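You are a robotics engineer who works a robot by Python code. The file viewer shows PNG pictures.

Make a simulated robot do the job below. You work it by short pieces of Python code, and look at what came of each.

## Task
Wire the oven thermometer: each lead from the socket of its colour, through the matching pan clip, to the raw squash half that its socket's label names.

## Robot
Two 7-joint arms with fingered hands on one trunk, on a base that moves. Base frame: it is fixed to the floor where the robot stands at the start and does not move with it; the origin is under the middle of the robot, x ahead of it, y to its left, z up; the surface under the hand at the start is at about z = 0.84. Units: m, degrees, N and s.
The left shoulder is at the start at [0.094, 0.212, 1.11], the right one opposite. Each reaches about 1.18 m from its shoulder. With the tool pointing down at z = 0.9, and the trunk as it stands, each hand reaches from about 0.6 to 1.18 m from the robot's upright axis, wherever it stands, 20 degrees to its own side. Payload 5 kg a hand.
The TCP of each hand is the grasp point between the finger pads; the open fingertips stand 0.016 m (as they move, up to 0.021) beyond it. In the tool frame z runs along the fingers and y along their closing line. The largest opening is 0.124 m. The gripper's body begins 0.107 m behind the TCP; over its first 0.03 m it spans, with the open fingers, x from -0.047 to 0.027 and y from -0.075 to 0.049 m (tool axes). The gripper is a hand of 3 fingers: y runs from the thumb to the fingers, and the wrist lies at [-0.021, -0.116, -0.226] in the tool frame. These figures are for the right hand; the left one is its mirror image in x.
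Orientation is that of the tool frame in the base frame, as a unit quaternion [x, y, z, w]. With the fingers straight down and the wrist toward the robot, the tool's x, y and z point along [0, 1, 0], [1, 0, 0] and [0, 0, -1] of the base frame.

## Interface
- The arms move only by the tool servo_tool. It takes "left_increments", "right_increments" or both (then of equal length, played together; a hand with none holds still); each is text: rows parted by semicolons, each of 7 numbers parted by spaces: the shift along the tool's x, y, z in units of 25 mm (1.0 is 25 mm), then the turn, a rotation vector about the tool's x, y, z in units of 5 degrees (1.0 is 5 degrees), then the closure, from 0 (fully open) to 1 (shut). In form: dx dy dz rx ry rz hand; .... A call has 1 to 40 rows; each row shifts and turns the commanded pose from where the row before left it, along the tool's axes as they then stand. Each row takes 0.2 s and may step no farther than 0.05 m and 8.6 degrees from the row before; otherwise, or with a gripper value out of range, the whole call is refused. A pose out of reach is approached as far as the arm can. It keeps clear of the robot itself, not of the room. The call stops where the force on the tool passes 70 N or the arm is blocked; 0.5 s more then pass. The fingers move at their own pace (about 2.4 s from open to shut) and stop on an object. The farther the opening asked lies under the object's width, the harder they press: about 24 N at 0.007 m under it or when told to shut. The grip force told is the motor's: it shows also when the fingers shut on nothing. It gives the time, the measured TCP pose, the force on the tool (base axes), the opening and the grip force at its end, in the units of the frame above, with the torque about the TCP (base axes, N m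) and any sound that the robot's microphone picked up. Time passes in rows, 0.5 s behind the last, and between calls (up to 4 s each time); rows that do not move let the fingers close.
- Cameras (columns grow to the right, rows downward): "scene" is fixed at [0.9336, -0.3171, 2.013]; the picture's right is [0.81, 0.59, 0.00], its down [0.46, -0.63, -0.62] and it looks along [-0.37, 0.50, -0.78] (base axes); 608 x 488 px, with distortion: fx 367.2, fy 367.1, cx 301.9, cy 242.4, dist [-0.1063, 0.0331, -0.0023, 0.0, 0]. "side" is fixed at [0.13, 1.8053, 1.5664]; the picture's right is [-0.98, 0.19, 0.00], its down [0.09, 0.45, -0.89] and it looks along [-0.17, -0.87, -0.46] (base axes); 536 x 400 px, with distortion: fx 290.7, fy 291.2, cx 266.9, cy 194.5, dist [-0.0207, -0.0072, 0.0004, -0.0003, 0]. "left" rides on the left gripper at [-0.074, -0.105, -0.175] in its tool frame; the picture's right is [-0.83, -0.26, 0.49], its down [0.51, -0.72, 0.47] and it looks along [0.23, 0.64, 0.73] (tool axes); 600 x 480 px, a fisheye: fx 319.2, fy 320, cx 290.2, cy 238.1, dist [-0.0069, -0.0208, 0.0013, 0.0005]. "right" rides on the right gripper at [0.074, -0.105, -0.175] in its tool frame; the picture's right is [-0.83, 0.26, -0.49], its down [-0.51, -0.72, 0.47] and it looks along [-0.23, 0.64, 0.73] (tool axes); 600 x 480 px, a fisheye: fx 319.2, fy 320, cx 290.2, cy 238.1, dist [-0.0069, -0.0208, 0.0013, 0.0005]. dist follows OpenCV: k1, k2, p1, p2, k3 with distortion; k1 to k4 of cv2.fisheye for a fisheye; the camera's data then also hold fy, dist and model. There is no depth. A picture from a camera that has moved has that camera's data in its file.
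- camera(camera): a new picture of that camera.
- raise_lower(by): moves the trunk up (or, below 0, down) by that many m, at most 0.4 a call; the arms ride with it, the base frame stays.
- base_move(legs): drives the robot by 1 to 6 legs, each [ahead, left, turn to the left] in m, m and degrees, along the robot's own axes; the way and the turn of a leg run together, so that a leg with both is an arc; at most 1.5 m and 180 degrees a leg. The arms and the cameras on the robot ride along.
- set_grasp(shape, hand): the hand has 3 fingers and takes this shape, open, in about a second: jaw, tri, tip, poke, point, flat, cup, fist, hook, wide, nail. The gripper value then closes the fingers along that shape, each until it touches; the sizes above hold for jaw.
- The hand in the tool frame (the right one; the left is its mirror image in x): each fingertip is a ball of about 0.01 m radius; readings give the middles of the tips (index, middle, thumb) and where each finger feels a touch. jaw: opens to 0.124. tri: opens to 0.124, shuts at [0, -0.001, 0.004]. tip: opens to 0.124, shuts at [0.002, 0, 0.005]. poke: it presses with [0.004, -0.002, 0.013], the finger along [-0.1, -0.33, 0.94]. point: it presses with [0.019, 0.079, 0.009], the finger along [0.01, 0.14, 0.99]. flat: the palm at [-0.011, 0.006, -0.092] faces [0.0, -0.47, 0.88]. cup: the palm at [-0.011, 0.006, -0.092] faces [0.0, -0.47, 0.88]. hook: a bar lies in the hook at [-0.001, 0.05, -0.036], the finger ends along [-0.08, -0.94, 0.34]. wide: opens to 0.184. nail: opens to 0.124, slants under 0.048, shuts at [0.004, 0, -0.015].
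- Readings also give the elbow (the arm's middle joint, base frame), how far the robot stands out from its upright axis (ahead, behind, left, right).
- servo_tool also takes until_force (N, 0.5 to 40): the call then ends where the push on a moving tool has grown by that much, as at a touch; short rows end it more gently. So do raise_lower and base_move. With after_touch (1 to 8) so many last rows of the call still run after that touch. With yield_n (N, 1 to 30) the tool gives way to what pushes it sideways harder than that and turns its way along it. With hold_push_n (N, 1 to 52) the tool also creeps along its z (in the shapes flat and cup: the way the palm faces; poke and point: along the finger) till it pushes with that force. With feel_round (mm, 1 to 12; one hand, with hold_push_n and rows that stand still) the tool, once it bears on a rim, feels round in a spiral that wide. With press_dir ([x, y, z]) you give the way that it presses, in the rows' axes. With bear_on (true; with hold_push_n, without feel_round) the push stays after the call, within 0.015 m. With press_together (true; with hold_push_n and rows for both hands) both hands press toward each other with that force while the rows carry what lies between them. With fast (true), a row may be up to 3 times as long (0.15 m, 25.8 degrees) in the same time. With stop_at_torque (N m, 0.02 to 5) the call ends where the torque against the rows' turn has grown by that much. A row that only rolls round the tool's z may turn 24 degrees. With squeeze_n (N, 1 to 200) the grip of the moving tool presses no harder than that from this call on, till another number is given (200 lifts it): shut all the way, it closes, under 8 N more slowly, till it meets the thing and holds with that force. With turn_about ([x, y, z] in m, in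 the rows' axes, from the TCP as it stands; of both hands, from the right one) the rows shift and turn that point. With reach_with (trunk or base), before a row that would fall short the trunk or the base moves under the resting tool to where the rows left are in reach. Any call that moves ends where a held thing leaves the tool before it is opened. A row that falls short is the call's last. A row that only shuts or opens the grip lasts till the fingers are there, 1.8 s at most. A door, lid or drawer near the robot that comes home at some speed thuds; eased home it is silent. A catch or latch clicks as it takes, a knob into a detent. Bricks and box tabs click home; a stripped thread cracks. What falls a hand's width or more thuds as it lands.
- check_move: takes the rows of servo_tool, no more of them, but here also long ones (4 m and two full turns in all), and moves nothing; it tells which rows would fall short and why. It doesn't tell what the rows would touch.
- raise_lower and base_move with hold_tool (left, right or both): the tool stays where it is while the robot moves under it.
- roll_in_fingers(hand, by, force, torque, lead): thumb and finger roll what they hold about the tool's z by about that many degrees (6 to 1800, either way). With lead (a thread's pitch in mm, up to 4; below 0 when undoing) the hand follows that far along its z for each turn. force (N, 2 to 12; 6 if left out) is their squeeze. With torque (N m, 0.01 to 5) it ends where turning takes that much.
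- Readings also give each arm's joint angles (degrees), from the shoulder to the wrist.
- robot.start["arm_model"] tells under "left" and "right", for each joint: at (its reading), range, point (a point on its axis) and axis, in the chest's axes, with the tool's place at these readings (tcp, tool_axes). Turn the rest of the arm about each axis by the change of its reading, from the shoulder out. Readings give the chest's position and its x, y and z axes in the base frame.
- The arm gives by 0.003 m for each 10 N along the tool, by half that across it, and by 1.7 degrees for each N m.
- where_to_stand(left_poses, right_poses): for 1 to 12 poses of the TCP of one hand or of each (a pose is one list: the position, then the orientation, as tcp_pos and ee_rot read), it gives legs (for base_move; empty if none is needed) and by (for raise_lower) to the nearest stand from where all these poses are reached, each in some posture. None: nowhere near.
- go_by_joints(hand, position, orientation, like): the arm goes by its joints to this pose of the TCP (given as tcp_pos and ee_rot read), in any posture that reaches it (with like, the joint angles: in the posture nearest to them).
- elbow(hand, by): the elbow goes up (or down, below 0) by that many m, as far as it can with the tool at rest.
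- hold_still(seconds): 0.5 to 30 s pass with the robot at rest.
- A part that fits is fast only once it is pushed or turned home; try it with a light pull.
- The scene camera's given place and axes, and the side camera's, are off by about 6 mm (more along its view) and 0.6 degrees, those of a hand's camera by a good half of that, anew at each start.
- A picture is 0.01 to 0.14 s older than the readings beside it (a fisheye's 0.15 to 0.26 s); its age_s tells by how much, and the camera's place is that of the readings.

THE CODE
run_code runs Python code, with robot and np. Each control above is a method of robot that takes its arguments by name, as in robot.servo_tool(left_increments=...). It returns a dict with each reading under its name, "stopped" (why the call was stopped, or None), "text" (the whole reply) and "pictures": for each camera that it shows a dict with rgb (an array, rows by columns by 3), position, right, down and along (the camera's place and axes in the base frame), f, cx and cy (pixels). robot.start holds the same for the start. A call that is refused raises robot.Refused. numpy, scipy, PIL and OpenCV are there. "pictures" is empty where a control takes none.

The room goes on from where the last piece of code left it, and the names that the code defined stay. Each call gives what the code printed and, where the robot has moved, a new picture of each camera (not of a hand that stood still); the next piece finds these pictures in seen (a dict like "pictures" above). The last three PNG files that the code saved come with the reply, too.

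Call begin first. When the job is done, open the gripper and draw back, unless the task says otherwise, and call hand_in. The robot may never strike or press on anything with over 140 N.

Request:
begin()

```text
The code runs in /workdir/runs/start0.
clock: 0.0
left_tcp_pos: [0.453, 0.4599, 1.1052]
left_ee_rot: [0.707, 0.707, 0.001, 0.0]
left_force: [0.2, -0.1, 0.6]
left_torque: [0.0, -0.01, 0.01]
left_finger_gap: 0.1236
left_grasp_force: 0.0
left_shape: jaw
left_fingertips: [[-0.0092, 0.0706, 0.0037], [0.0159, 0.0713, 0.0051], [0.0002, -0.072, 0.0023]]
left_joint angles: [27.8, 74.9, 55.5, 134.3, 89.4, -104.9, 32.6]
left_elbow: [0.1049, 0.681, 1.0144]
right_tcp_pos: [0.6926, 0.0353, 1.1943]
right_ee_rot: [0.707, 0.707, 0.001, 0.0]
right_force: [0.4, 0.1, -0.4]
right_torque: [0.01, -0.02, -0.02]
right_finger_gap: 0.1234
right_grasp_force: 0.0
right_shape: jaw
right_fingertips: [[0.0081, 0.0711, 0.004], [-0.016, 0.0723, 0.005], [0.0004, -0.0721, 0.0025]]
right_joint angles: [131.0, 21.3, -57.1, 105.4, 65.2, -115.2, 70.0]
right_elbow: [0.546, -0.3596, 1.1774]
trunk travel left (down, up): [-0.3, 0.263]
robot x, y, heading: [-0.0006, 0.0001, -0.1]
stands out: [0.788, 0.294, 0.767, 0.444]
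chest position: [0.0775, -0.0001, 1.1214]
chest axes: [[0.8194, 0.0, -0.5732], [0.0, 1.0, 0.0], [0.5732, 0.0, 0.8194]]
at 0 s; pictures: scene, right, left, side
```

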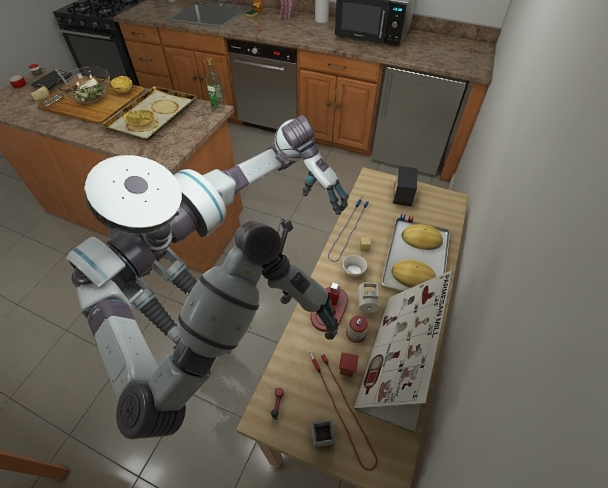

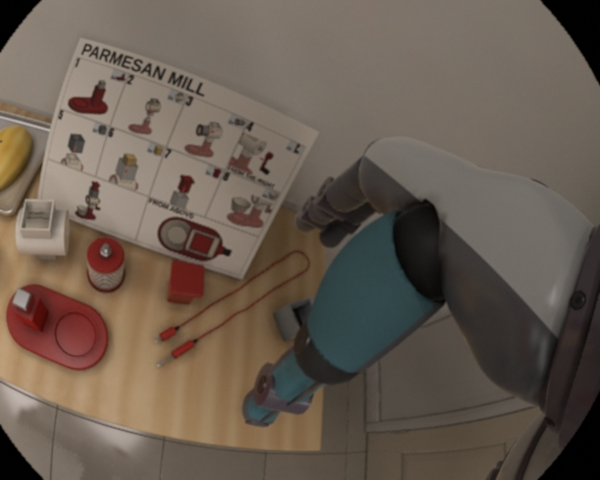

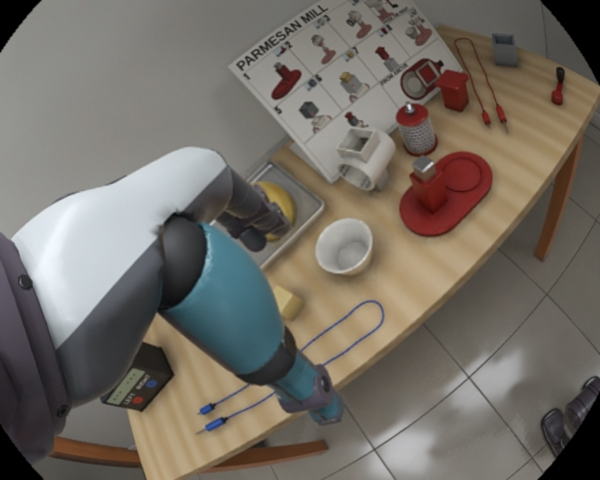

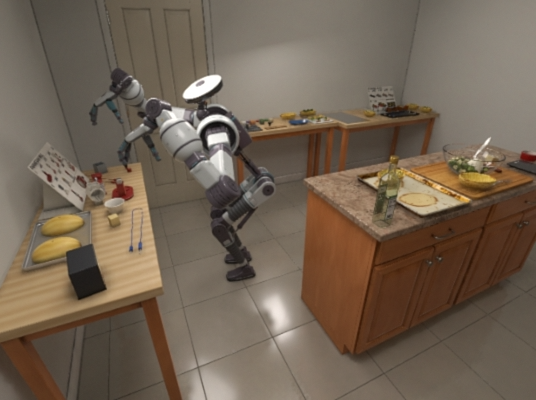

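```python
from PIL import Image
import cv2, json
print(robot.start.keys())
P=robot.start['pictures']
for k,v in P.items():
    print(k,{a:(b if a!='rgb' else b.shape) for a,b in v.items()})
print(robot.start['arm_model'])
def crop(p,box,s,name):
    im=Image.fromarray(p['rgb'] if isinstance(p,dict) else p).crop(box)
    im=im.resize((int(im.width*s),int(im.height*s)),Image.BICUBIC); im.save(name)
crop(P['scene'],(300,150,480,330),5,'a.png')
crop(P['scene'],(230,290,450,488),5,'b.png')
crop(P['left'],(80,270,400,480),3.5,'c.png')
```

```text
dict_keys(['stopped', 'text', 'clock', 'left_tcp_pos', 'left_ee_rot', 'left_force', 'left_torque', 'left_finger_gap', 'left_grasp_force', 'left_shape', 'left_fingertips', 'left_joint angles', 'left_elbow', 'right_tcp_pos', 'right_ee_rot', 'right_force', 'right_torque', 'right_finger_gap', 'right_grasp_force', 'right_shape', 'right_fingertips', 'right_joint angles', 'right_elbow', 'trunk travel left (down, up)', 'robot x, y, heading', 'stands out', 'chest position', 'chest axes', 'pictures', 'arm_model'])
scene {'position': array([ 0.9336, -0.3171,  2.013 ]), 'right': array([0.8079, 0.5893, 0.    ]), 'down': array([ 0.4606, -0.6314, -0.6238]), 'along': array([-0.3676,  0.504 , -0.7816]), 'f': 367.2, 'cx': 301.9, 'cy': 242.4, 'fy': 367.1, 'dist': array([-0.1063,  0.0331, -0.0023,  0.    ,  0.    ]), 'model': 'radial', 'age_s': 0.096, 'rgb': (488, 608, 3)}
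right {'position': array([0.5864, 0.1068, 1.3677]), 'right': array([ 0.2616, -0.8302,  0.4925]), 'down': array([-0.7223, -0.5068, -0.4706]), 'along': array([ 0.6401, -0.2326, -0.7322]), 'f': 319.2, 'cx': 290.2, 'cy': 238.1, 'fy': 320.0, 'dist': array([-0.0069, -0.0208,  0.0013,  0.0005]), 'model': 'fisheye', 'age_s': 0.154, 'rgb': (480, 600, 3)}
left {'position': array([0.348 , 0.386 , 1.2794]), 'right': array([-0.2625, -0.8304, -0.4916]), 'down': array([-0.7212,  0.5073, -0.4717]), 'along': array([ 0.641 ,  0.2308, -0.732 ]), 'f': 319.2, 'cx': 290.2, 'cy': 238.1, 'fy': 320.0, 'dist': array([-0.0069, -0.0208,  0.0013,  0.0005]), 'model': 'fisheye', 'age_s': 0.197, 'rgb': (480, 600, 3)}
side {'position': array([0.13  , 1.8053, 1.5664]), 'right': array([-0.9817,  0.1902,  0.    ]), 'down': array([ 0.0869,  0.4486, -0.8895]), 'along': array([-0.1692, -0.8733, -0.4569]), 'f': 290.7, 'cx': 266.9, 'cy': 194.5, 'fy': 291.2, 'dist': array([-0.0207, -0.0072,  0.0004, -0.0003,  0.    ]), 'model': 'radial', 'age_s': 0.09, 'rgb': (400, 536, 3)}
{'left': {'at': [27.78, 74.9, 55.51, 134.32, 89.38, -104.86, 32.62], 'range': [[-66.0, 170.0], [-23.0, 147.0], [-147.0, 147.0], [2.0, 144.0], [-164.0, 164.0], [-115.0, 115.0], [-172.0, 172.0]], 'point': [[0.02, 0.1279, 0.0], [0.02, 0.2117, 0.0], [0.0374, 0.3503, -0.0331], [0.0828, 0.6813, -0.0755], [0.0903, 0.6379, 0.0635], [0.0927, 0.4815, 0.3198], [0.145, 0.4815, 0.3028]], 'axis': [[0.0, -1.0, 0.0], [0.8847, 0.0, 0.4662], [-0.1214, -0.9655, 0.2305], [0.9841, -0.1475, -0.0994], [-0.0081, 0.5209, -0.8536], [-0.167, -0.8423, -0.5125], [-0.9509, 0.0002, 0.3095]], 'slides': [False, False, False, False, False, False, False], 'tcp': [0.3169, 0.4601, 0.2014], 'tool_axes': [[0.0001, 1.0, -0.0001], [0.8195, -0.0001, 0.5731], [0.5731, -0.0001, -0.8195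]]}, 'right': {'at': [131.0, 21.33, -57.1, 105.39, 65.18, -115.17, 70.02], 'range': [[-66.0, 170.0], [-23.0, 147.0], [-147.0, 147.0], [2.0, 144.0], [-164.0, 164.0], [-115.0, 115.0], [-172.0, 172.0]], 'point': [[0.02, -0.128, 0.0], [0.02, -0.2117, 0.0], [0.1209, -0.2639, 0.0877], [0.3518, -0.3577, 0.3143], [0.3314, -0.2426, 0.4015], [0.2389, 0.0128, 0.5295], [0.2912, 0.0128, 0.5125]], 'axis': [[0.0, -1.0, 0.0], [0.6561, 0.0, -0.7547], [0.7029, -0.3638, 0.6112], [-0.7, -0.506, 0.5039], [-0.308, 0.8506, 0.4262], [0.291, -0.3423, 0.8934], [0.9508, -0.0004, -0.3098]], 'slides': [False, False, False, False, False, False, False], 'tcp': [0.463, 0.0341, 0.411], 'tool_axes': [[0.0006, 1.0, 0.0005], [0.8196, -0.0008, 0.5729], [0.5729, 0.0001, -0.8196]]}}
at 0 s; pictures: a.png, b.png, c.png
```

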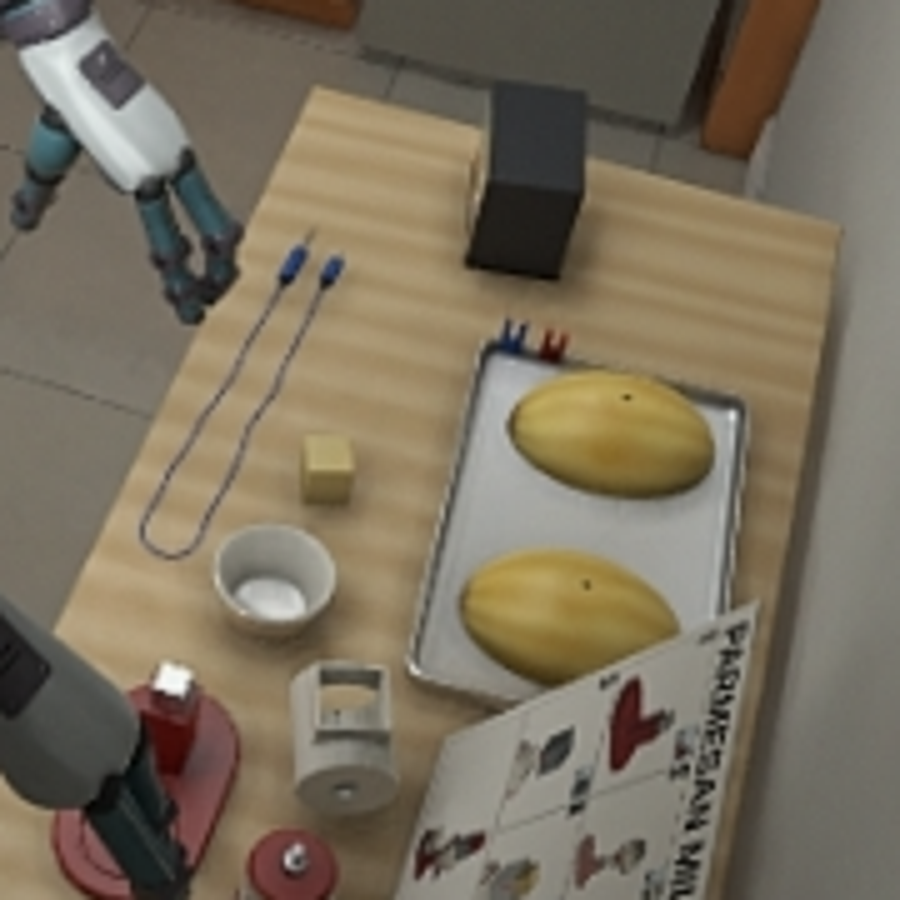

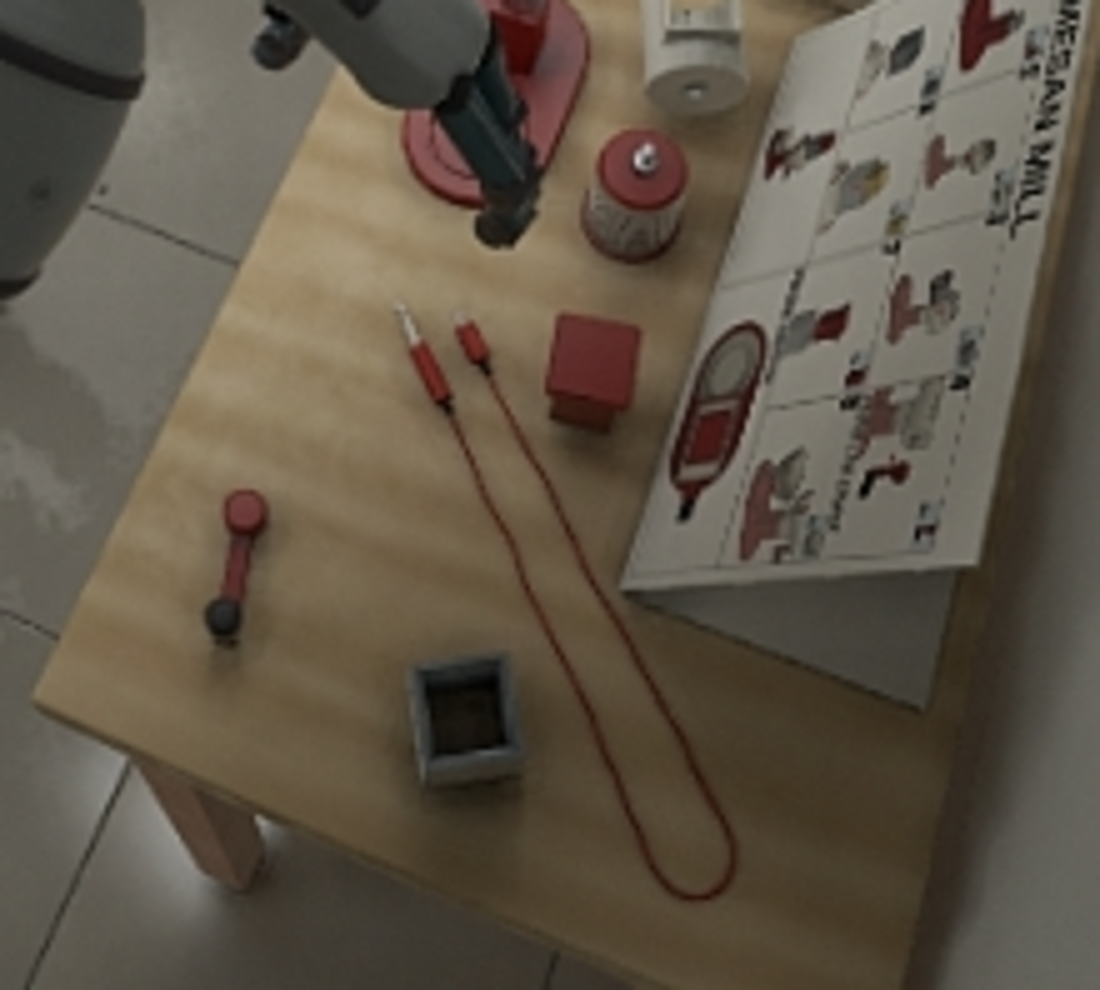

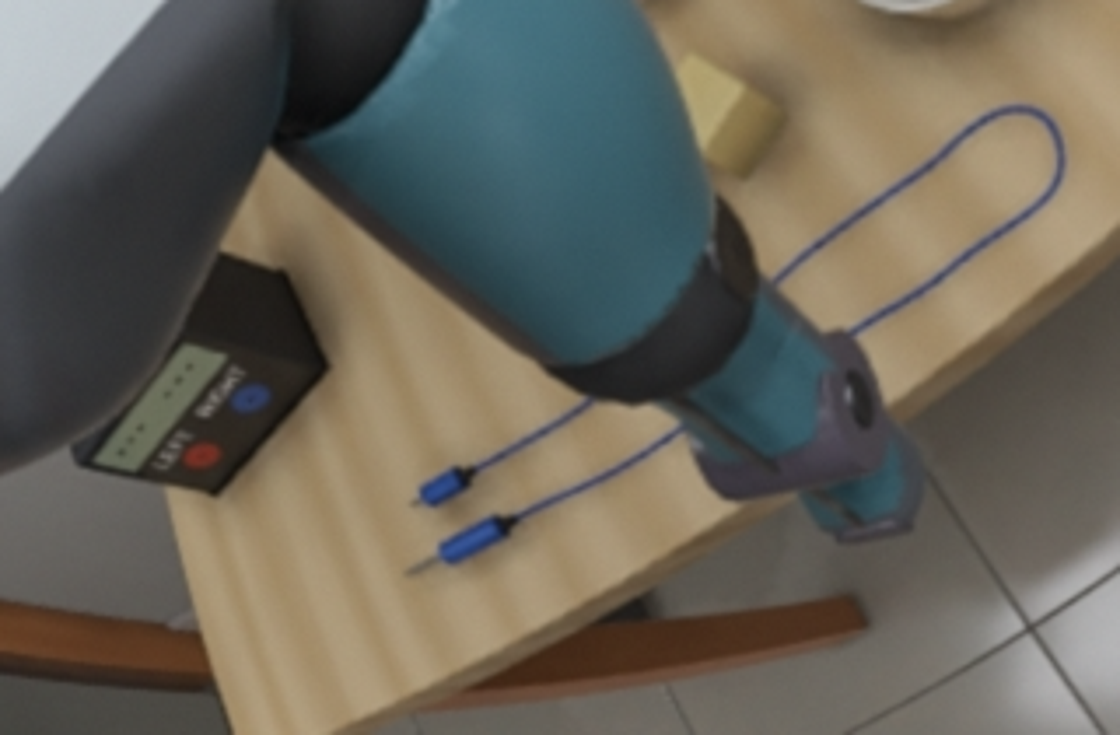

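```python
from scipy.spatial.transform import Rotation as Rot
np.set_printoptions(precision=4,suppress=True)
def Kof(p): return np.array([[p['f'],0,p['cx']],[0,p['fy'],p['cy']],[0,0,1.]])
def Rof(p):
    M=np.array([p['right'],p['down'],p['along']]).T
    u,s,vt=np.linalg.svd(M); return u@vt
def ray(p,uv):
    pt=np.array([[uv]],float)
    if p['model']=='fisheye': n=cv2.fisheye.undistortPoints(pt,Kof(p),np.array(p['dist'],float))[0,0]
    else: n=cv2.undistortPointsIter(pt,Kof(p),np.array(p['dist'],float),None,None,(3,50,1e-9))[0,0]
    d=Rof(p)@np.array([n[0],n[1],1.]); return np.array(p['position'],float),d/np.linalg.norm(d)
def onz(p,uv,z=0.84):
    o,d=ray(p,uv); return o+d*(z-o[2])/d[2]
def onplane(p,uv,q,n):
    o,d=ray(p,uv); n=np.array(n,float); return o+d*((np.array(q)-o)@n)/(d@n)
def proj(p,X):
    X=np.atleast_2d(np.array(X,float)); c=(X-np.array(p['position']))@Rof(p)
    if p['model']=='fisheye':
        r=np.hypot(c[:,0],c[:,1]); th=np.arctan2(r,c[:,2]); k=p['dist']
        td=th*(1+k[0]*th**2+k[1]*th**4+k[2]*th**6+k[3]*th**8); r=np.maximum(r,1e-9)
        return np.c_[p['f']*td*c[:,0]/r+p['cx'],p['fy']*td*c[:,1]/r+p['cy']].squeeze()
    return cv2.projectPoints(c,np.zeros(3),np.zeros(3),Kof(p),np.array(p['dist'],float))[0].squeeze()
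def tri(obs):
    A=np.zeros((3,3));b=np.zeros(3);rs=[]
    for p,uv in obs:
        o,d=ray(p,uv);M=np.eye(3)-np.outer(d,d);A+=M;b+=M@o;rs.append((o,M))
    X=np.linalg.solve(A,b);return X,[round(float(np.linalg.norm(M@(X-o))),4) for o,M in rs]
S=P['scene'];L=P['left'];R_=P['right'];D=P['side']
def sa(x,y): return (300+x/5-.5,150+y/5-.5)
def sb(x,y): return (230+x/5-.5,290+y/5-.5)
def lc(x,y): return (80+x/3.5-.5,270+y/3.5-.5)
for n,uv,z in [('tableFL',sa(315,88),.84),('tableBL',sa(840,225),.84),('tableFR',sb(35,700),.84),('therm fr',sa(468,265),.84),('therm br',sa(560,280),.84),
 ('blue probe',sa(293,265),.845),('blue tip',sa(315,230),.845),('blue plug',sa(332,270),.845),('blue loop',sa(170,555),.84),('clipB',sa(513,335),.87),('clipR',sa(553,345),.87),
 ('panFL',sa(487,342),.86),('panBL',sa(745,402),.86),('panFR',sa(408,672),.86),('holeL',sa(627,397),.90),('holeR',sa(587,585),.90),('cheese',sa(328,450),.87),('bowl',sa(275,575),.88),
 ('red probe',sb(430,372),.845),('red tip',sb(400,305),.845),('red plug',sb(472,342),.845),('red loop',sb(700,897),.84),('redbox',sb(595,360),.89),('hopper',sb(465,710),.87),('sign bl',sa(440,740),.84),('sign br',sb(622,588),.84)]:
    print(n,onz(S,uv,z))
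print(tri([(S,sa(293,265)),(L,lc(474,540)),(D,(130,249))]))
print(tri([(S,sa(332,270)),(L,lc(441,488)),(D,(140,246))]))
print(tri([(S,sb(430,372)),(R_,(183,349)),(L,(501,114))]))
print(tri([(S,sb(472,342)),(R_,(168,333)),(L,(486,117))]))
print('sign top',tri([(S,sa(757,603)),(R_,(81,39)),(L,(229,67))]))
print('sign top r',tri([(S,sb(977,565)),(R_,(318,131))]))
print('therm',onz(L,lc(328,367)),onz(L,lc(215,494)))
crop(D,(0,130,180,310),5,'a.png')
```

```text
tableFL [0.3435 0.9982 0.84  ]
tableBL [0.8392 1.1262 0.84  ]
tableFR [ 0.6449 -0.2511  0.84  ]
therm fr [0.5787 0.8675 0.84  ]
therm br [0.6549 0.9004 0.84  ]
blue probe [0.4528 0.7685 0.845 ]
blue tip [0.4462 0.8192 0.845 ]
blue plug [0.4842 0.7839 0.845 ]
blue loop [0.5362 0.4389 0.84  ]
clipB [0.6576 0.7849 0.87  ]
clipR [0.6906 0.7949 0.87  ]
panFL [0.6406 0.7738 0.86  ]
panBL [0.8496 0.8429 0.86  ]
panFR [0.7447 0.4402 0.86  ]
holeL [0.771  0.7497 0.9   ]
holeR [0.824  0.5598 0.9   ]
cheese [0.5926 0.5816 0.87  ]
bowl [0.6242 0.4442 0.88  ]
red probe [0.7183 0.0532 0.845 ]
red tip [0.6758 0.0792 0.845 ]
red plug [0.729  0.0861 0.845 ]
red loop [ 1.0187 -0.1101  0.84  ]
redbox [0.8063 0.106  0.89  ]
hopper [ 0.8557 -0.1094  0.87  ]
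sign bl [0.7893 0.415  0.84  ]
sign br [0.8919 0.0106 0.84  ]
(array([0.467 , 0.7773, 0.8391]), [0.0167, 0.0105, 0.0264])
(array([0.4755, 0.7777, 0.8466]), [0.0104, 0.011, 0.0207])
(array([0.7162, 0.0493, 0.8497]), [0.0039, 0.0007, 0.0037])
(array([0.7274, 0.0818, 0.852 ]), [0.0033, 0.0013, 0.0041])
sign top (array([0.9344, 0.4436, 1.1072]), [0.002, 0.0038, 0.0054])
sign top r (array([1.0359, 0.0421, 1.1108]), [0.0004, 0.0004])
therm [0.5827 0.8612 0.84  ] [0.529  0.9882 0.84  ]
at 0 s; pictures: a.png
```

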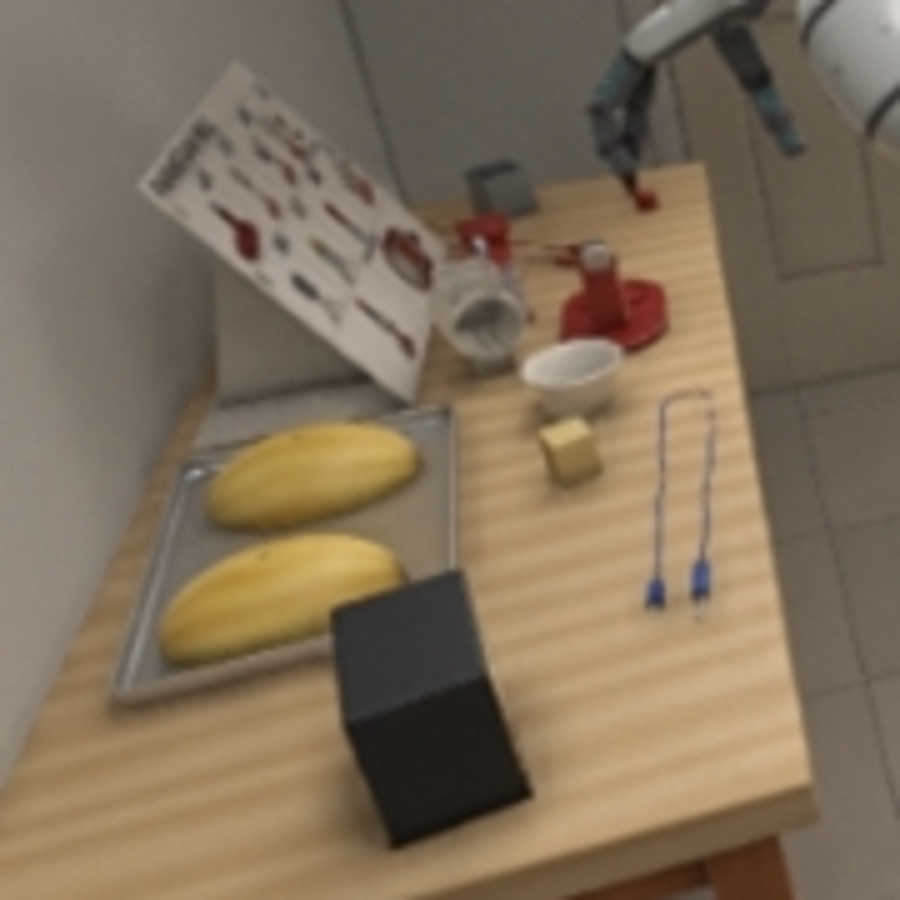

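```python
print('island corner near side',tri([(S,(233,106)),(D,(378,238))]), tri([(S,(167,172)),(D,(305,179))]))
print(onz(S,(233,106),.9),onz(D,(378,238),.9),onz(D,(305,179),.9))
ang=np.degrees(np.arctan2(0.3014,1.2493));print(ang)
TA=13.6
RT=Rot.from_euler('z',TA,degrees=True).as_matrix()
def B(u,v=None,z=None):
    return RT@(np.array(u,float) if v is None else np.array([u,v,z],float))
def T(X): return RT.T@np.array(X,float)
state={'last':robot.start}
def upd(r):
    state['last']=r; return r
def pose(h):
    r=state['last']; return np.array(r[h+'_tcp_pos'],float),Rot.from_quat(r[h+'_ee_rot']).as_matrix()
R0=np.array([[0,1,0],[1,0,0],[0,0,-1.]]).T
def ori(yaw=0,pitch=0,roll=0):
    # table frame: yaw about z; pitch>0 fingers tilt forward; roll>0 fingers tilt to the left
    return RT@Rot.from_euler('z',yaw,degrees=True).as_matrix()@Rot.from_euler('y',-pitch,degrees=True).as_matrix()@Rot.from_euler('x',roll,degrees=True).as_matrix()@R0
grip={'left':0.,'right':0.}
def mkrows(p,R,wps,step=0.025,astep=6,n=None):
    rows=[]
    for (p1,R1,g) in wps:
        p1=p if p1 is None else np.array(p1,float); R1=R if R1 is None else R1
        rv=Rot.from_matrix(R.T@R1).as_rotvec()
        k=n or max(1,int(np.ceil(np.linalg.norm(p1-p)/step-1e-6)),int(np.ceil(np.degrees(np.linalg.norm(rv))/astep-1e-6)))
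        d=(p1-p)/k
        for i in range(k):
            rows.append(list(R.T@d/0.025)+list(np.degrees(rv/k)/5)+[g]); R=R@Rot.from_rotvec(rv/k).as_matrix()
        p=p1
    return rows
def txt(rows): return '; '.join(' '.join('%.5f'%x for x in r) for r in rows)
def show(r,hs=('left','right')):
    for h in hs:
        p,R=pose(h)
        print(h,'T',T(p),'z',T(R[:,2]).round(3),'y',T(R[:,1]).round(3),'F',T(r[h+'_force']).round(1),'gap',r[h+'_finger_gap'],'gf',r[h+'_grasp_force'],'J',r[h+'_joint angles'])
    ex={k:v for k,v in r.items() if k not in robot.start and k!='pictures'}
    print('  stopped:',r['stopped'],ex,'t',r['clock'])
def go(h,p=None,R=None,g=None,step=0.025,astep=6,hold=0,quiet=False,**kw):
    # p in table frame
    if g is not None: grip[h]=g
    p0,Rc=pose(h)
    rows=mkrows(p0,Rc,[(None if p is None else B(p),R,grip[h])],step,astep)+[[0]*6+[grip[h]]]*hold
    for i in range(0,len(rows),40):
        r=upd(robot.servo_tool(**{h+'_increments':txt(rows[i:i+40])},**kw))
        if r['stopped']: break
    if not quiet: show(r,(h,))
    return r
def chk(h,wps):
    p0,Rc=pose(h)
    rows=mkrows(p0,Rc,[(B(p),R,grip[h]) for p,R in wps],step=0.1,astep=20)
    r=robot.check_move(**{h+'_increments':txt(rows)}); print(r['text']); return r
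def cam(c):
    r=robot.camera(camera=c); return r['pictures'][c]
print(T(pose('left')[0]),T(pose('right')[0]))
print(T(onz(S,(233,106),.9)),T(onz(D,(305,179),.9)))
```

```text
island corner near side (array([-0.4816,  0.9677,  0.8957]), [0.0046, 0.0046]) (array([-0.3631,  0.3754,  0.8915]), [0.0046, 0.0046])
[-0.4835  0.9662  0.9   ] [-0.4716  0.9777  0.9   ] [-0.3623  0.386   0.9   ]
13.56370944074059
[0.5484 0.3405 1.1052] [ 0.6815 -0.1285  1.1943]
[-0.2427  1.0528  0.9   ] [-0.2614  0.4604  0.9   ]
at 0 s; pictures: none, as the robot has not moved
```

```python
r=upd(robot.set_grasp(shape='tip',hand='left')); print(r['text'])
chk('left',[((0.60,0.80,1.06),ori(0,0,0))])
r=go('left',(0.60,0.80,1.06),ori(0,0,0),g=0.8); print(r['text'])
```

```text
clock: 0.9
left_tcp_pos: [0.4529, 0.4599, 1.1053]
left_ee_rot: [0.707, 0.707, 0.001, 0.0]
left_force: [0.3, -0.6, -0.4]
left_torque: [0.03, 0.01, -0.02]
left_finger_gap: 0.1191
left_grasp_force: 0.0
left_shape: tip
left_fingertips: [[-0.001, 0.0668, 0.0036], [0.0124, -0.0034, -0.0512], [0.0002, -0.072, 0.0023]]
left_joint angles: [27.8, 74.9, 55.5, 134.3, 89.4, -104.9, 32.6]
left_elbow: [0.1049, 0.681, 1.0144]
right_tcp_pos: [0.6926, 0.0352, 1.1942]
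right_ee_rot: [0.707, 0.707, 0.001, 0.0]
right_force: [-0.4, 0.4, 0.3]
right_torque: [-0.04, 0.02, -0.03]
right_finger_gap: 0.1238
right_grasp_force: 0.0
right_shape: jaw
right_fingertips: [[0.0081, 0.0711, 0.004], [-0.016, 0.0723, 0.005], [0.0004, -0.0721, 0.0025]]
right_joint angles: [131.0, 21.3, -57.1, 105.4, 65.2, -115.2, 70.0]
right_elbow: [0.546, -0.3596, 1.1774]
trunk travel left (down, up): [-0.3, 0.263]
robot x, y, heading: [-0.0006, 0.0001, -0.1]
stands out: [0.788, 0.294, 0.767, 0.444]
chest position: [0.0775, -0.0001, 1.1214]
chest axes: [[0.8195, 0.0, -0.5731], [0.0, 1.0, 0.0], [0.5731, 0.0, 0.8195]]
every row is in reach
left fingertips at the last pose, as now bent (base frame): [[0.46, 0.934, 1.055], [0.388, 0.931, 1.11], [0.325, 0.902, 1.057]]
left T [0.5986 0.8008 1.0576] z [-0.    -0.003 -1.   ] y [ 1.    -0.005 -0.   ] F [-0.4  0.7 -0.1] gap 0.0247 gf 0.1 J [8.3, 70.3, 79.4, 81.4, 71.7, -99.6, -19.2]
  stopped: None {"left joints allow a turn about the tool's z of": [60.0, -90.0]} t 5.2
clock: 5.2
left_tcp_pos: [0.3935, 0.9191, 1.0576]
left_ee_rot: [0.62, 0.784, -0.001, 0.001]
left_force: [-0.6, 0.6, -0.1]
left_torque: [0.04, 0.03, 0.0]
left_finger_gap: 0.0247
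left_grasp_force: 0.1
left_shape: tip
left_fingertips: [[-0.0026, 0.0219, 0.0048], [0.0135, -0.0042, -0.0556], [-0.0001, -0.0234, 0.0038]]
left_joint angles: [8.3, 70.3, 79.4, 81.4, 71.7, -99.6, -19.2]
left_elbow: [0.0409, 0.671, 0.9972]
right_tcp_pos: [0.6926, 0.0355, 1.1942]
right_ee_rot: [0.707, 0.707, 0.001, 0.0]
right_force: [-0.4, -0.4, 0.2]
right_torque: [0.0, -0.03, 0.0]
right_finger_gap: 0.1238
right_grasp_force: 0.2
right_shape: jaw
right_fingertips: [[0.0081, 0.0711, 0.004], [-0.016, 0.0723, 0.005], [0.0004, -0.0721, 0.0025]]
right_joint angles: [131.1, 21.3, -57.1, 105.4, 65.2, -115.2, 70.0]
right_elbow: [0.5483, -0.3556, 1.1763]
left joints allow a turn about the tool's z of: [60.0, -90.0]
trunk travel left (down, up): [-0.3, 0.263]
robot x, y, heading: [-0.0006, 0.0001, -0.1]
stands out: [0.789, 0.294, 0.974, 0.444]
chest position: [0.0783, 0.0008, 1.1209]
chest axes: [[0.8191, -0.0001, -0.5736], [0.0, 1.0, -0.0002], [0.5736, 0.0001, 0.8191]]
at 5 s; pictures: scene, left, side
```

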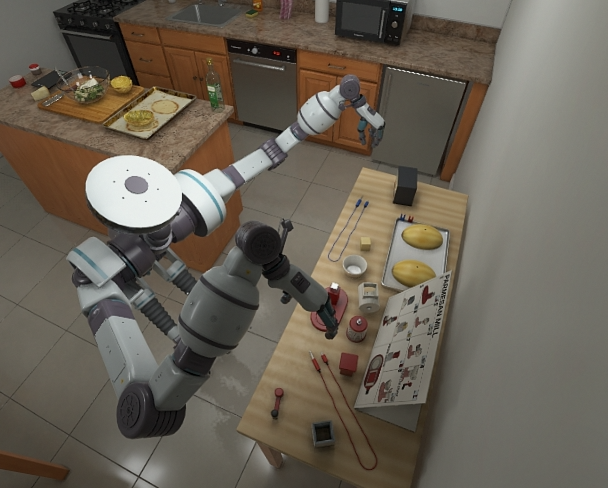

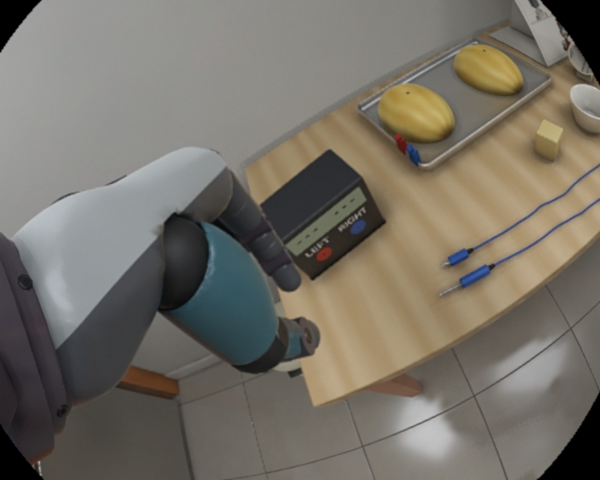

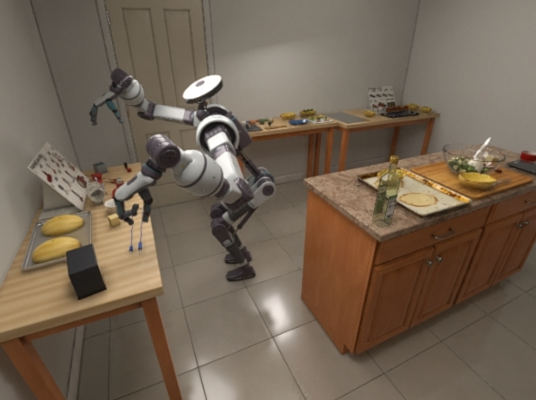

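```python
V={}
V['a']=seen['left']
r=go('left',(0.63,0.82,0.91),ori(0,0,0),g=1.0,hold=2); V['b']=cam('left')
r=go('left',(0.63,0.70,0.91),ori(0,0,0),hold=2); V['c']=cam('left')
def look(p,Xt,half=0.06,N=800,name=None,marks=(),up=(0,0,1)):
    # virtual upright pinhole view centred on table-frame point Xt
    X=B(Xt);o=np.array(p['position'],float);a=X-o;dist=np.linalg.norm(a);a/=dist
    rt=np.cross(a,B(up));rt/=np.linalg.norm(rt);dn=np.cross(a,rt)
    f=N/2/half*dist
    g=(np.arange(N)-N/2+.5)/f;xx,yy=np.meshgrid(g,g)
    pts=o+a+xx[...,None]*rt+yy[...,None]*dn
    uv=proj(p,pts.reshape(-1,3)).reshape(N,N,2).astype(np.float32)
    im=cv2.remap(p['rgb'],uv[...,0],uv[...,1],cv2.INTER_CUBIC)
    q=dict(position=o,right=rt,down=dn,along=a,f=f,fy=f,cx=N/2-.5,cy=N/2-.5,dist=np.zeros(5),model='radial',rgb=im)
    im=im.copy()
    for m in marks:
        x,y=proj(q,B(m)); cv2.drawMarker(im,(int(round(x)),int(round(y))),(0,255,0),cv2.MARKER_CROSS,12,1)
    if name: Image.fromarray(im).save(name)
    q['vis']=im
    return q
def top(p,u0,u1,v0,v1,z=0.84,res=0.00025,name=None,grid=0.02,marks=()):
    us=np.arange(u1,u0,-res);vs=np.arange(v1,v0,-res);vv,uu=np.meshgrid(vs,us)
    pts=np.stack([uu,vv,np.full_like(uu,z)],-1).reshape(-1,3)@RT.T
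    uv=proj(p,pts).reshape(uu.shape+(2,)).astype(np.float32)
    im=cv2.remap(p['rgb'],uv[...,0],uv[...,1],cv2.INTER_CUBIC)
    ov=im.copy()
    for u in np.arange(np.ceil(u0/grid)*grid,u1,grid):
        y=int(round((u1-u)/res));cv2.line(ov,(0,y),(im.shape[1],y),(255,255,255),1);cv2.putText(im,'%.2f'%u,(2,y-2),0,.45,(0,0,0),1)
    for v in np.arange(np.ceil(v0/grid)*grid,v1,grid):
        x=int(round((v1-v)/res));cv2.line(ov,(x,0),(x,im.shape[0]),(255,255,255),1);cv2.putText(im,'%.2f'%v,(x+2,12),0,.45,(0,0,0),1)
    im=cv2.addWeighted(im,.75,ov,.25,0)
    for m in marks: cv2.drawMarker(im,(int(round((v1-m[1])/res)),int(round((u1-m[0])/res))),(0,255,0),cv2.MARKER_CROSS,12,1)
    if name: Image.fromarray(im).save(name)
    return im
def triT(obs):
    X,e=tri(obs);return T(X),e
Q={}
for k in 'abc': Q[k]=look(V[k],(0.76,0.77,0.89),0.09,900,k+'.png')
```

```text
left T [0.6324 0.8194 0.9129] z [-0.002  0.003 -1.   ] y [ 1.     0.004 -0.002] F [-0.4  0.5 -0.6] gap 0.0002 gf 24.0 J [8.1, 64.0, 67.8, 78.8, 71.4, -85.3, -23.5]
  stopped: None {'left_mean force': [0.23, 0.1, -0.24], 'right_mean force': [-0.05, 0.25, 0.02], "left joints allow a turn about the tool's z of": [100.0, -120.0]} t 7.5
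left T [0.6292 0.7013 0.9091] z [ 0.001 -0.002 -1.   ] y [1.    0.009 0.001] F [ 0.3 -0.4 -0.4] gap 0.0002 gf 24.2 J [6.3, 58.0, 66.1, 98.8, 69.0, -86.9, -9.0]
  stopped: None {'left_mean force': [0.08, -0.68, -0.1], 'right_mean force': [0.14, -0.19, 0.1], "left joints allow a turn about the tool's z of": [110.0, -100.0]} t 9.1
at 9 s; pictures: scene, left, side, a.png, b.png, c.png
```

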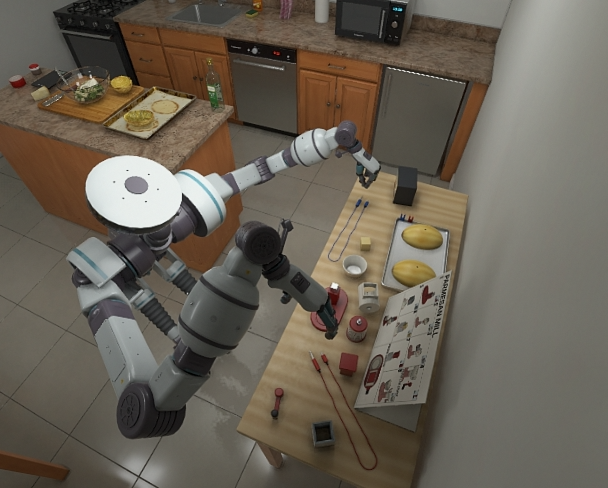

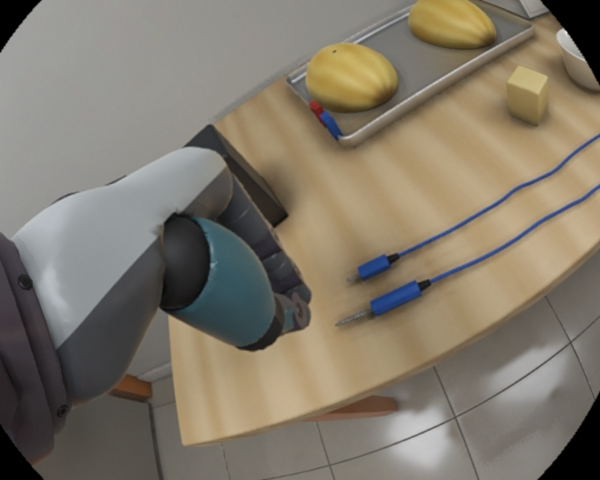

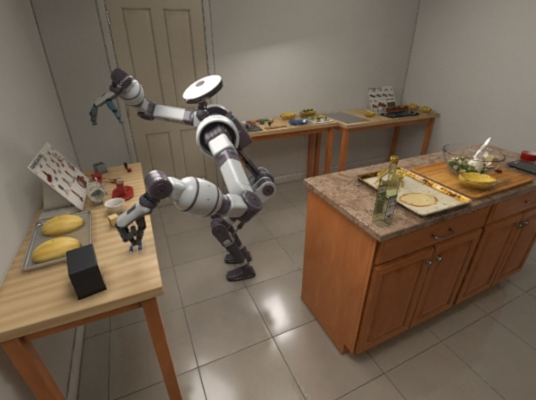

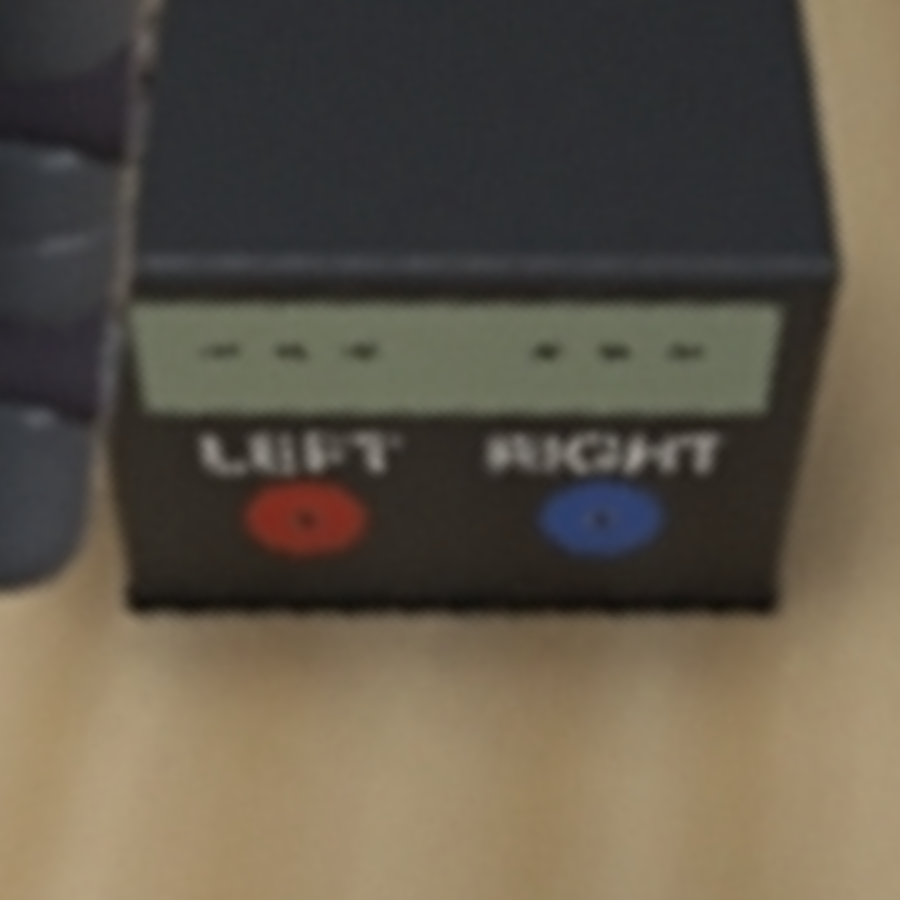

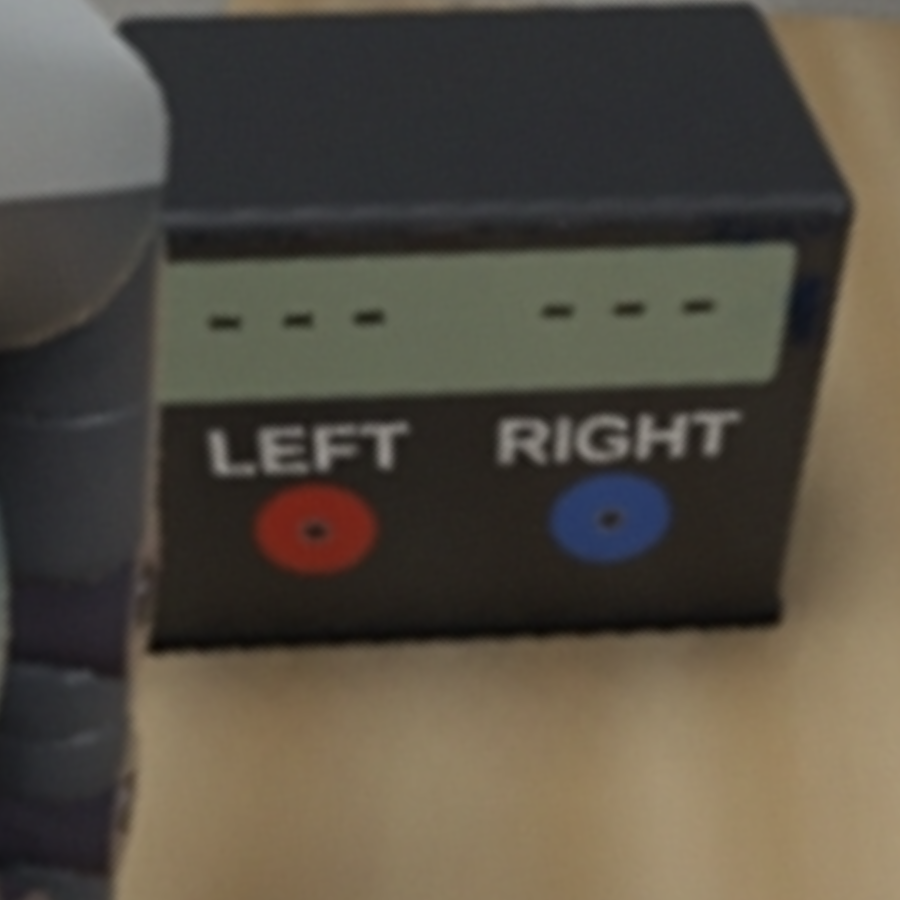

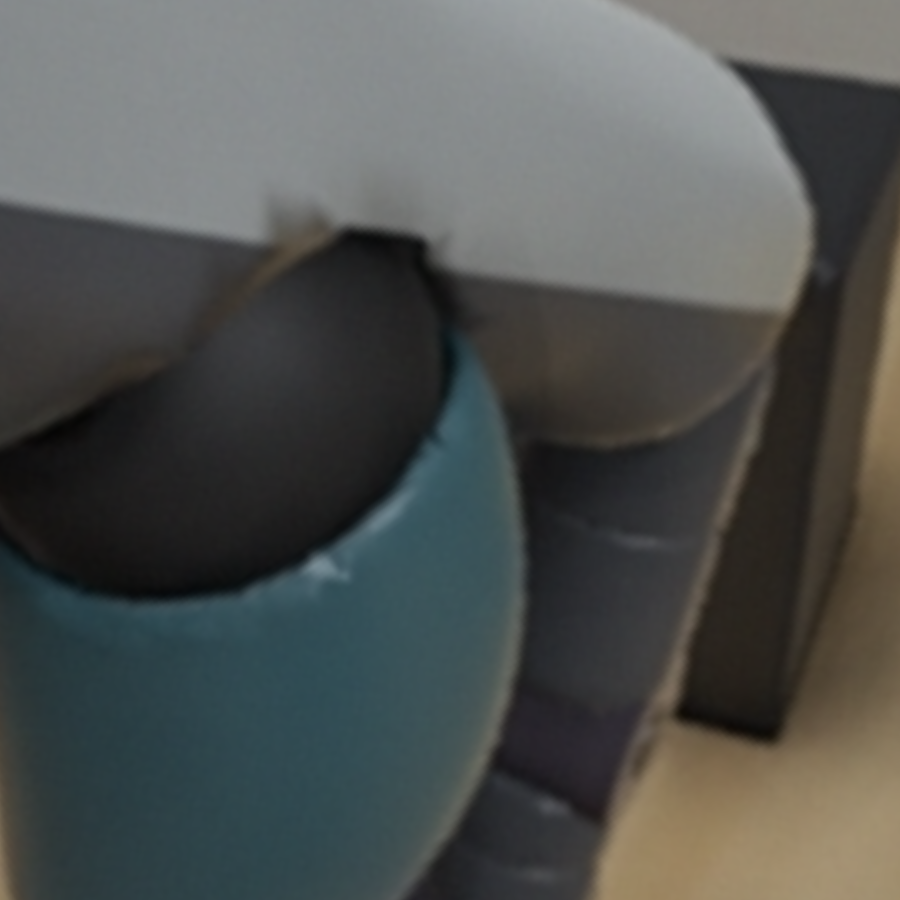

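```python
for n,a,b in [('red',(306,519),(315,531)),('blue',(602,519),(609,519)),('BR',(778,610),(781,624)),('TR',(838,268),(851,203))]:
    print(n,triT([(Q['a'],a),(Q['b'],b)]))
Q['c2']=look(V['c'],(0.64,0.65,0.845),0.06,900,'a.png')
Q['b2']=look(V['b'],(0.64,0.65,0.845),0.06,900,'b.png')
Q['b3']=look(V['b'],(0.84,0.61,0.87),0.06,900,'c.png')
cmd={'left':(B(0.629,0.6998,0.9095),pose('left')[1]),'right':pose('right')}
def go(h,p=None,R=None,g=None,step=0.025,astep=6,hold=1,quiet=False,sync=False,d=None,**kw):
    if g is not None: grip[h]=g
    if sync: cmd[h]=pose(h)
    p0,Rc=cmd[h]
    p1=p0 if p is None else B(p)
    if d is not None: p1=p1+B(d)
    R1=Rc if R is None else R
    rows=mkrows(p0,Rc,[(p1,R1,grip[h])],step,astep)+[[0]*6+[grip[h]]]*hold
    for i in range(0,len(rows),40):
        r=upd(robot.servo_tool(**{h+'_increments':txt(rows[i:i+40])},**kw))
        if r['stopped']: break
    cmd[h]=(p1,R1)
    pm,Rm=pose(h)
    e=np.linalg.norm(pm-p1);ea=np.degrees(Rot.from_matrix(Rm.T@R1).magnitude())
    if r['stopped'] or e>0.012 or ea>5 or any(k in kw for k in('hold_push_n','yield_n')):
        cmd[h]=(pm,Rm); print('   (resync; err %.4f %.1f)'%(e,ea))
    if not quiet: show(r,(h,))
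    return r
def show(r,hs=('left','right')):
    for h in hs:
        p,R=pose(h)
        F=r.get(h+'_mean force',r[h+'_force'])
        print(h,'T',T(p),'z',T(R[:,2]).round(3),'y',T(R[:,1]).round(3),'F',T(F).round(1),'gap',r[h+'_finger_gap'],'gf',r[h+'_grasp_force'],'J',r[h+'_joint angles'])
    ex={k:v for k,v in r.items() if k not in robot.start and k!='pictures' and 'mean force' not in k and 'allow a turn' not in k}
    if r['stopped'] or ex: print('  stopped:',r['stopped'],ex,'t',r['clock'])
```

```text
red (array([0.7488, 0.7969, 0.8754]), [0.0008, 0.0008])
blue (array([0.7573, 0.7377, 0.8771]), [0.0005, 0.0005])
BR (array([0.763 , 0.6987, 0.845 ]), [0.0007, 0.0007])
TR (array([0.7671, 0.7005, 0.9474]), [0.0006, 0.0006])
at 9 s; pictures: a.png, b.png, c.png
```

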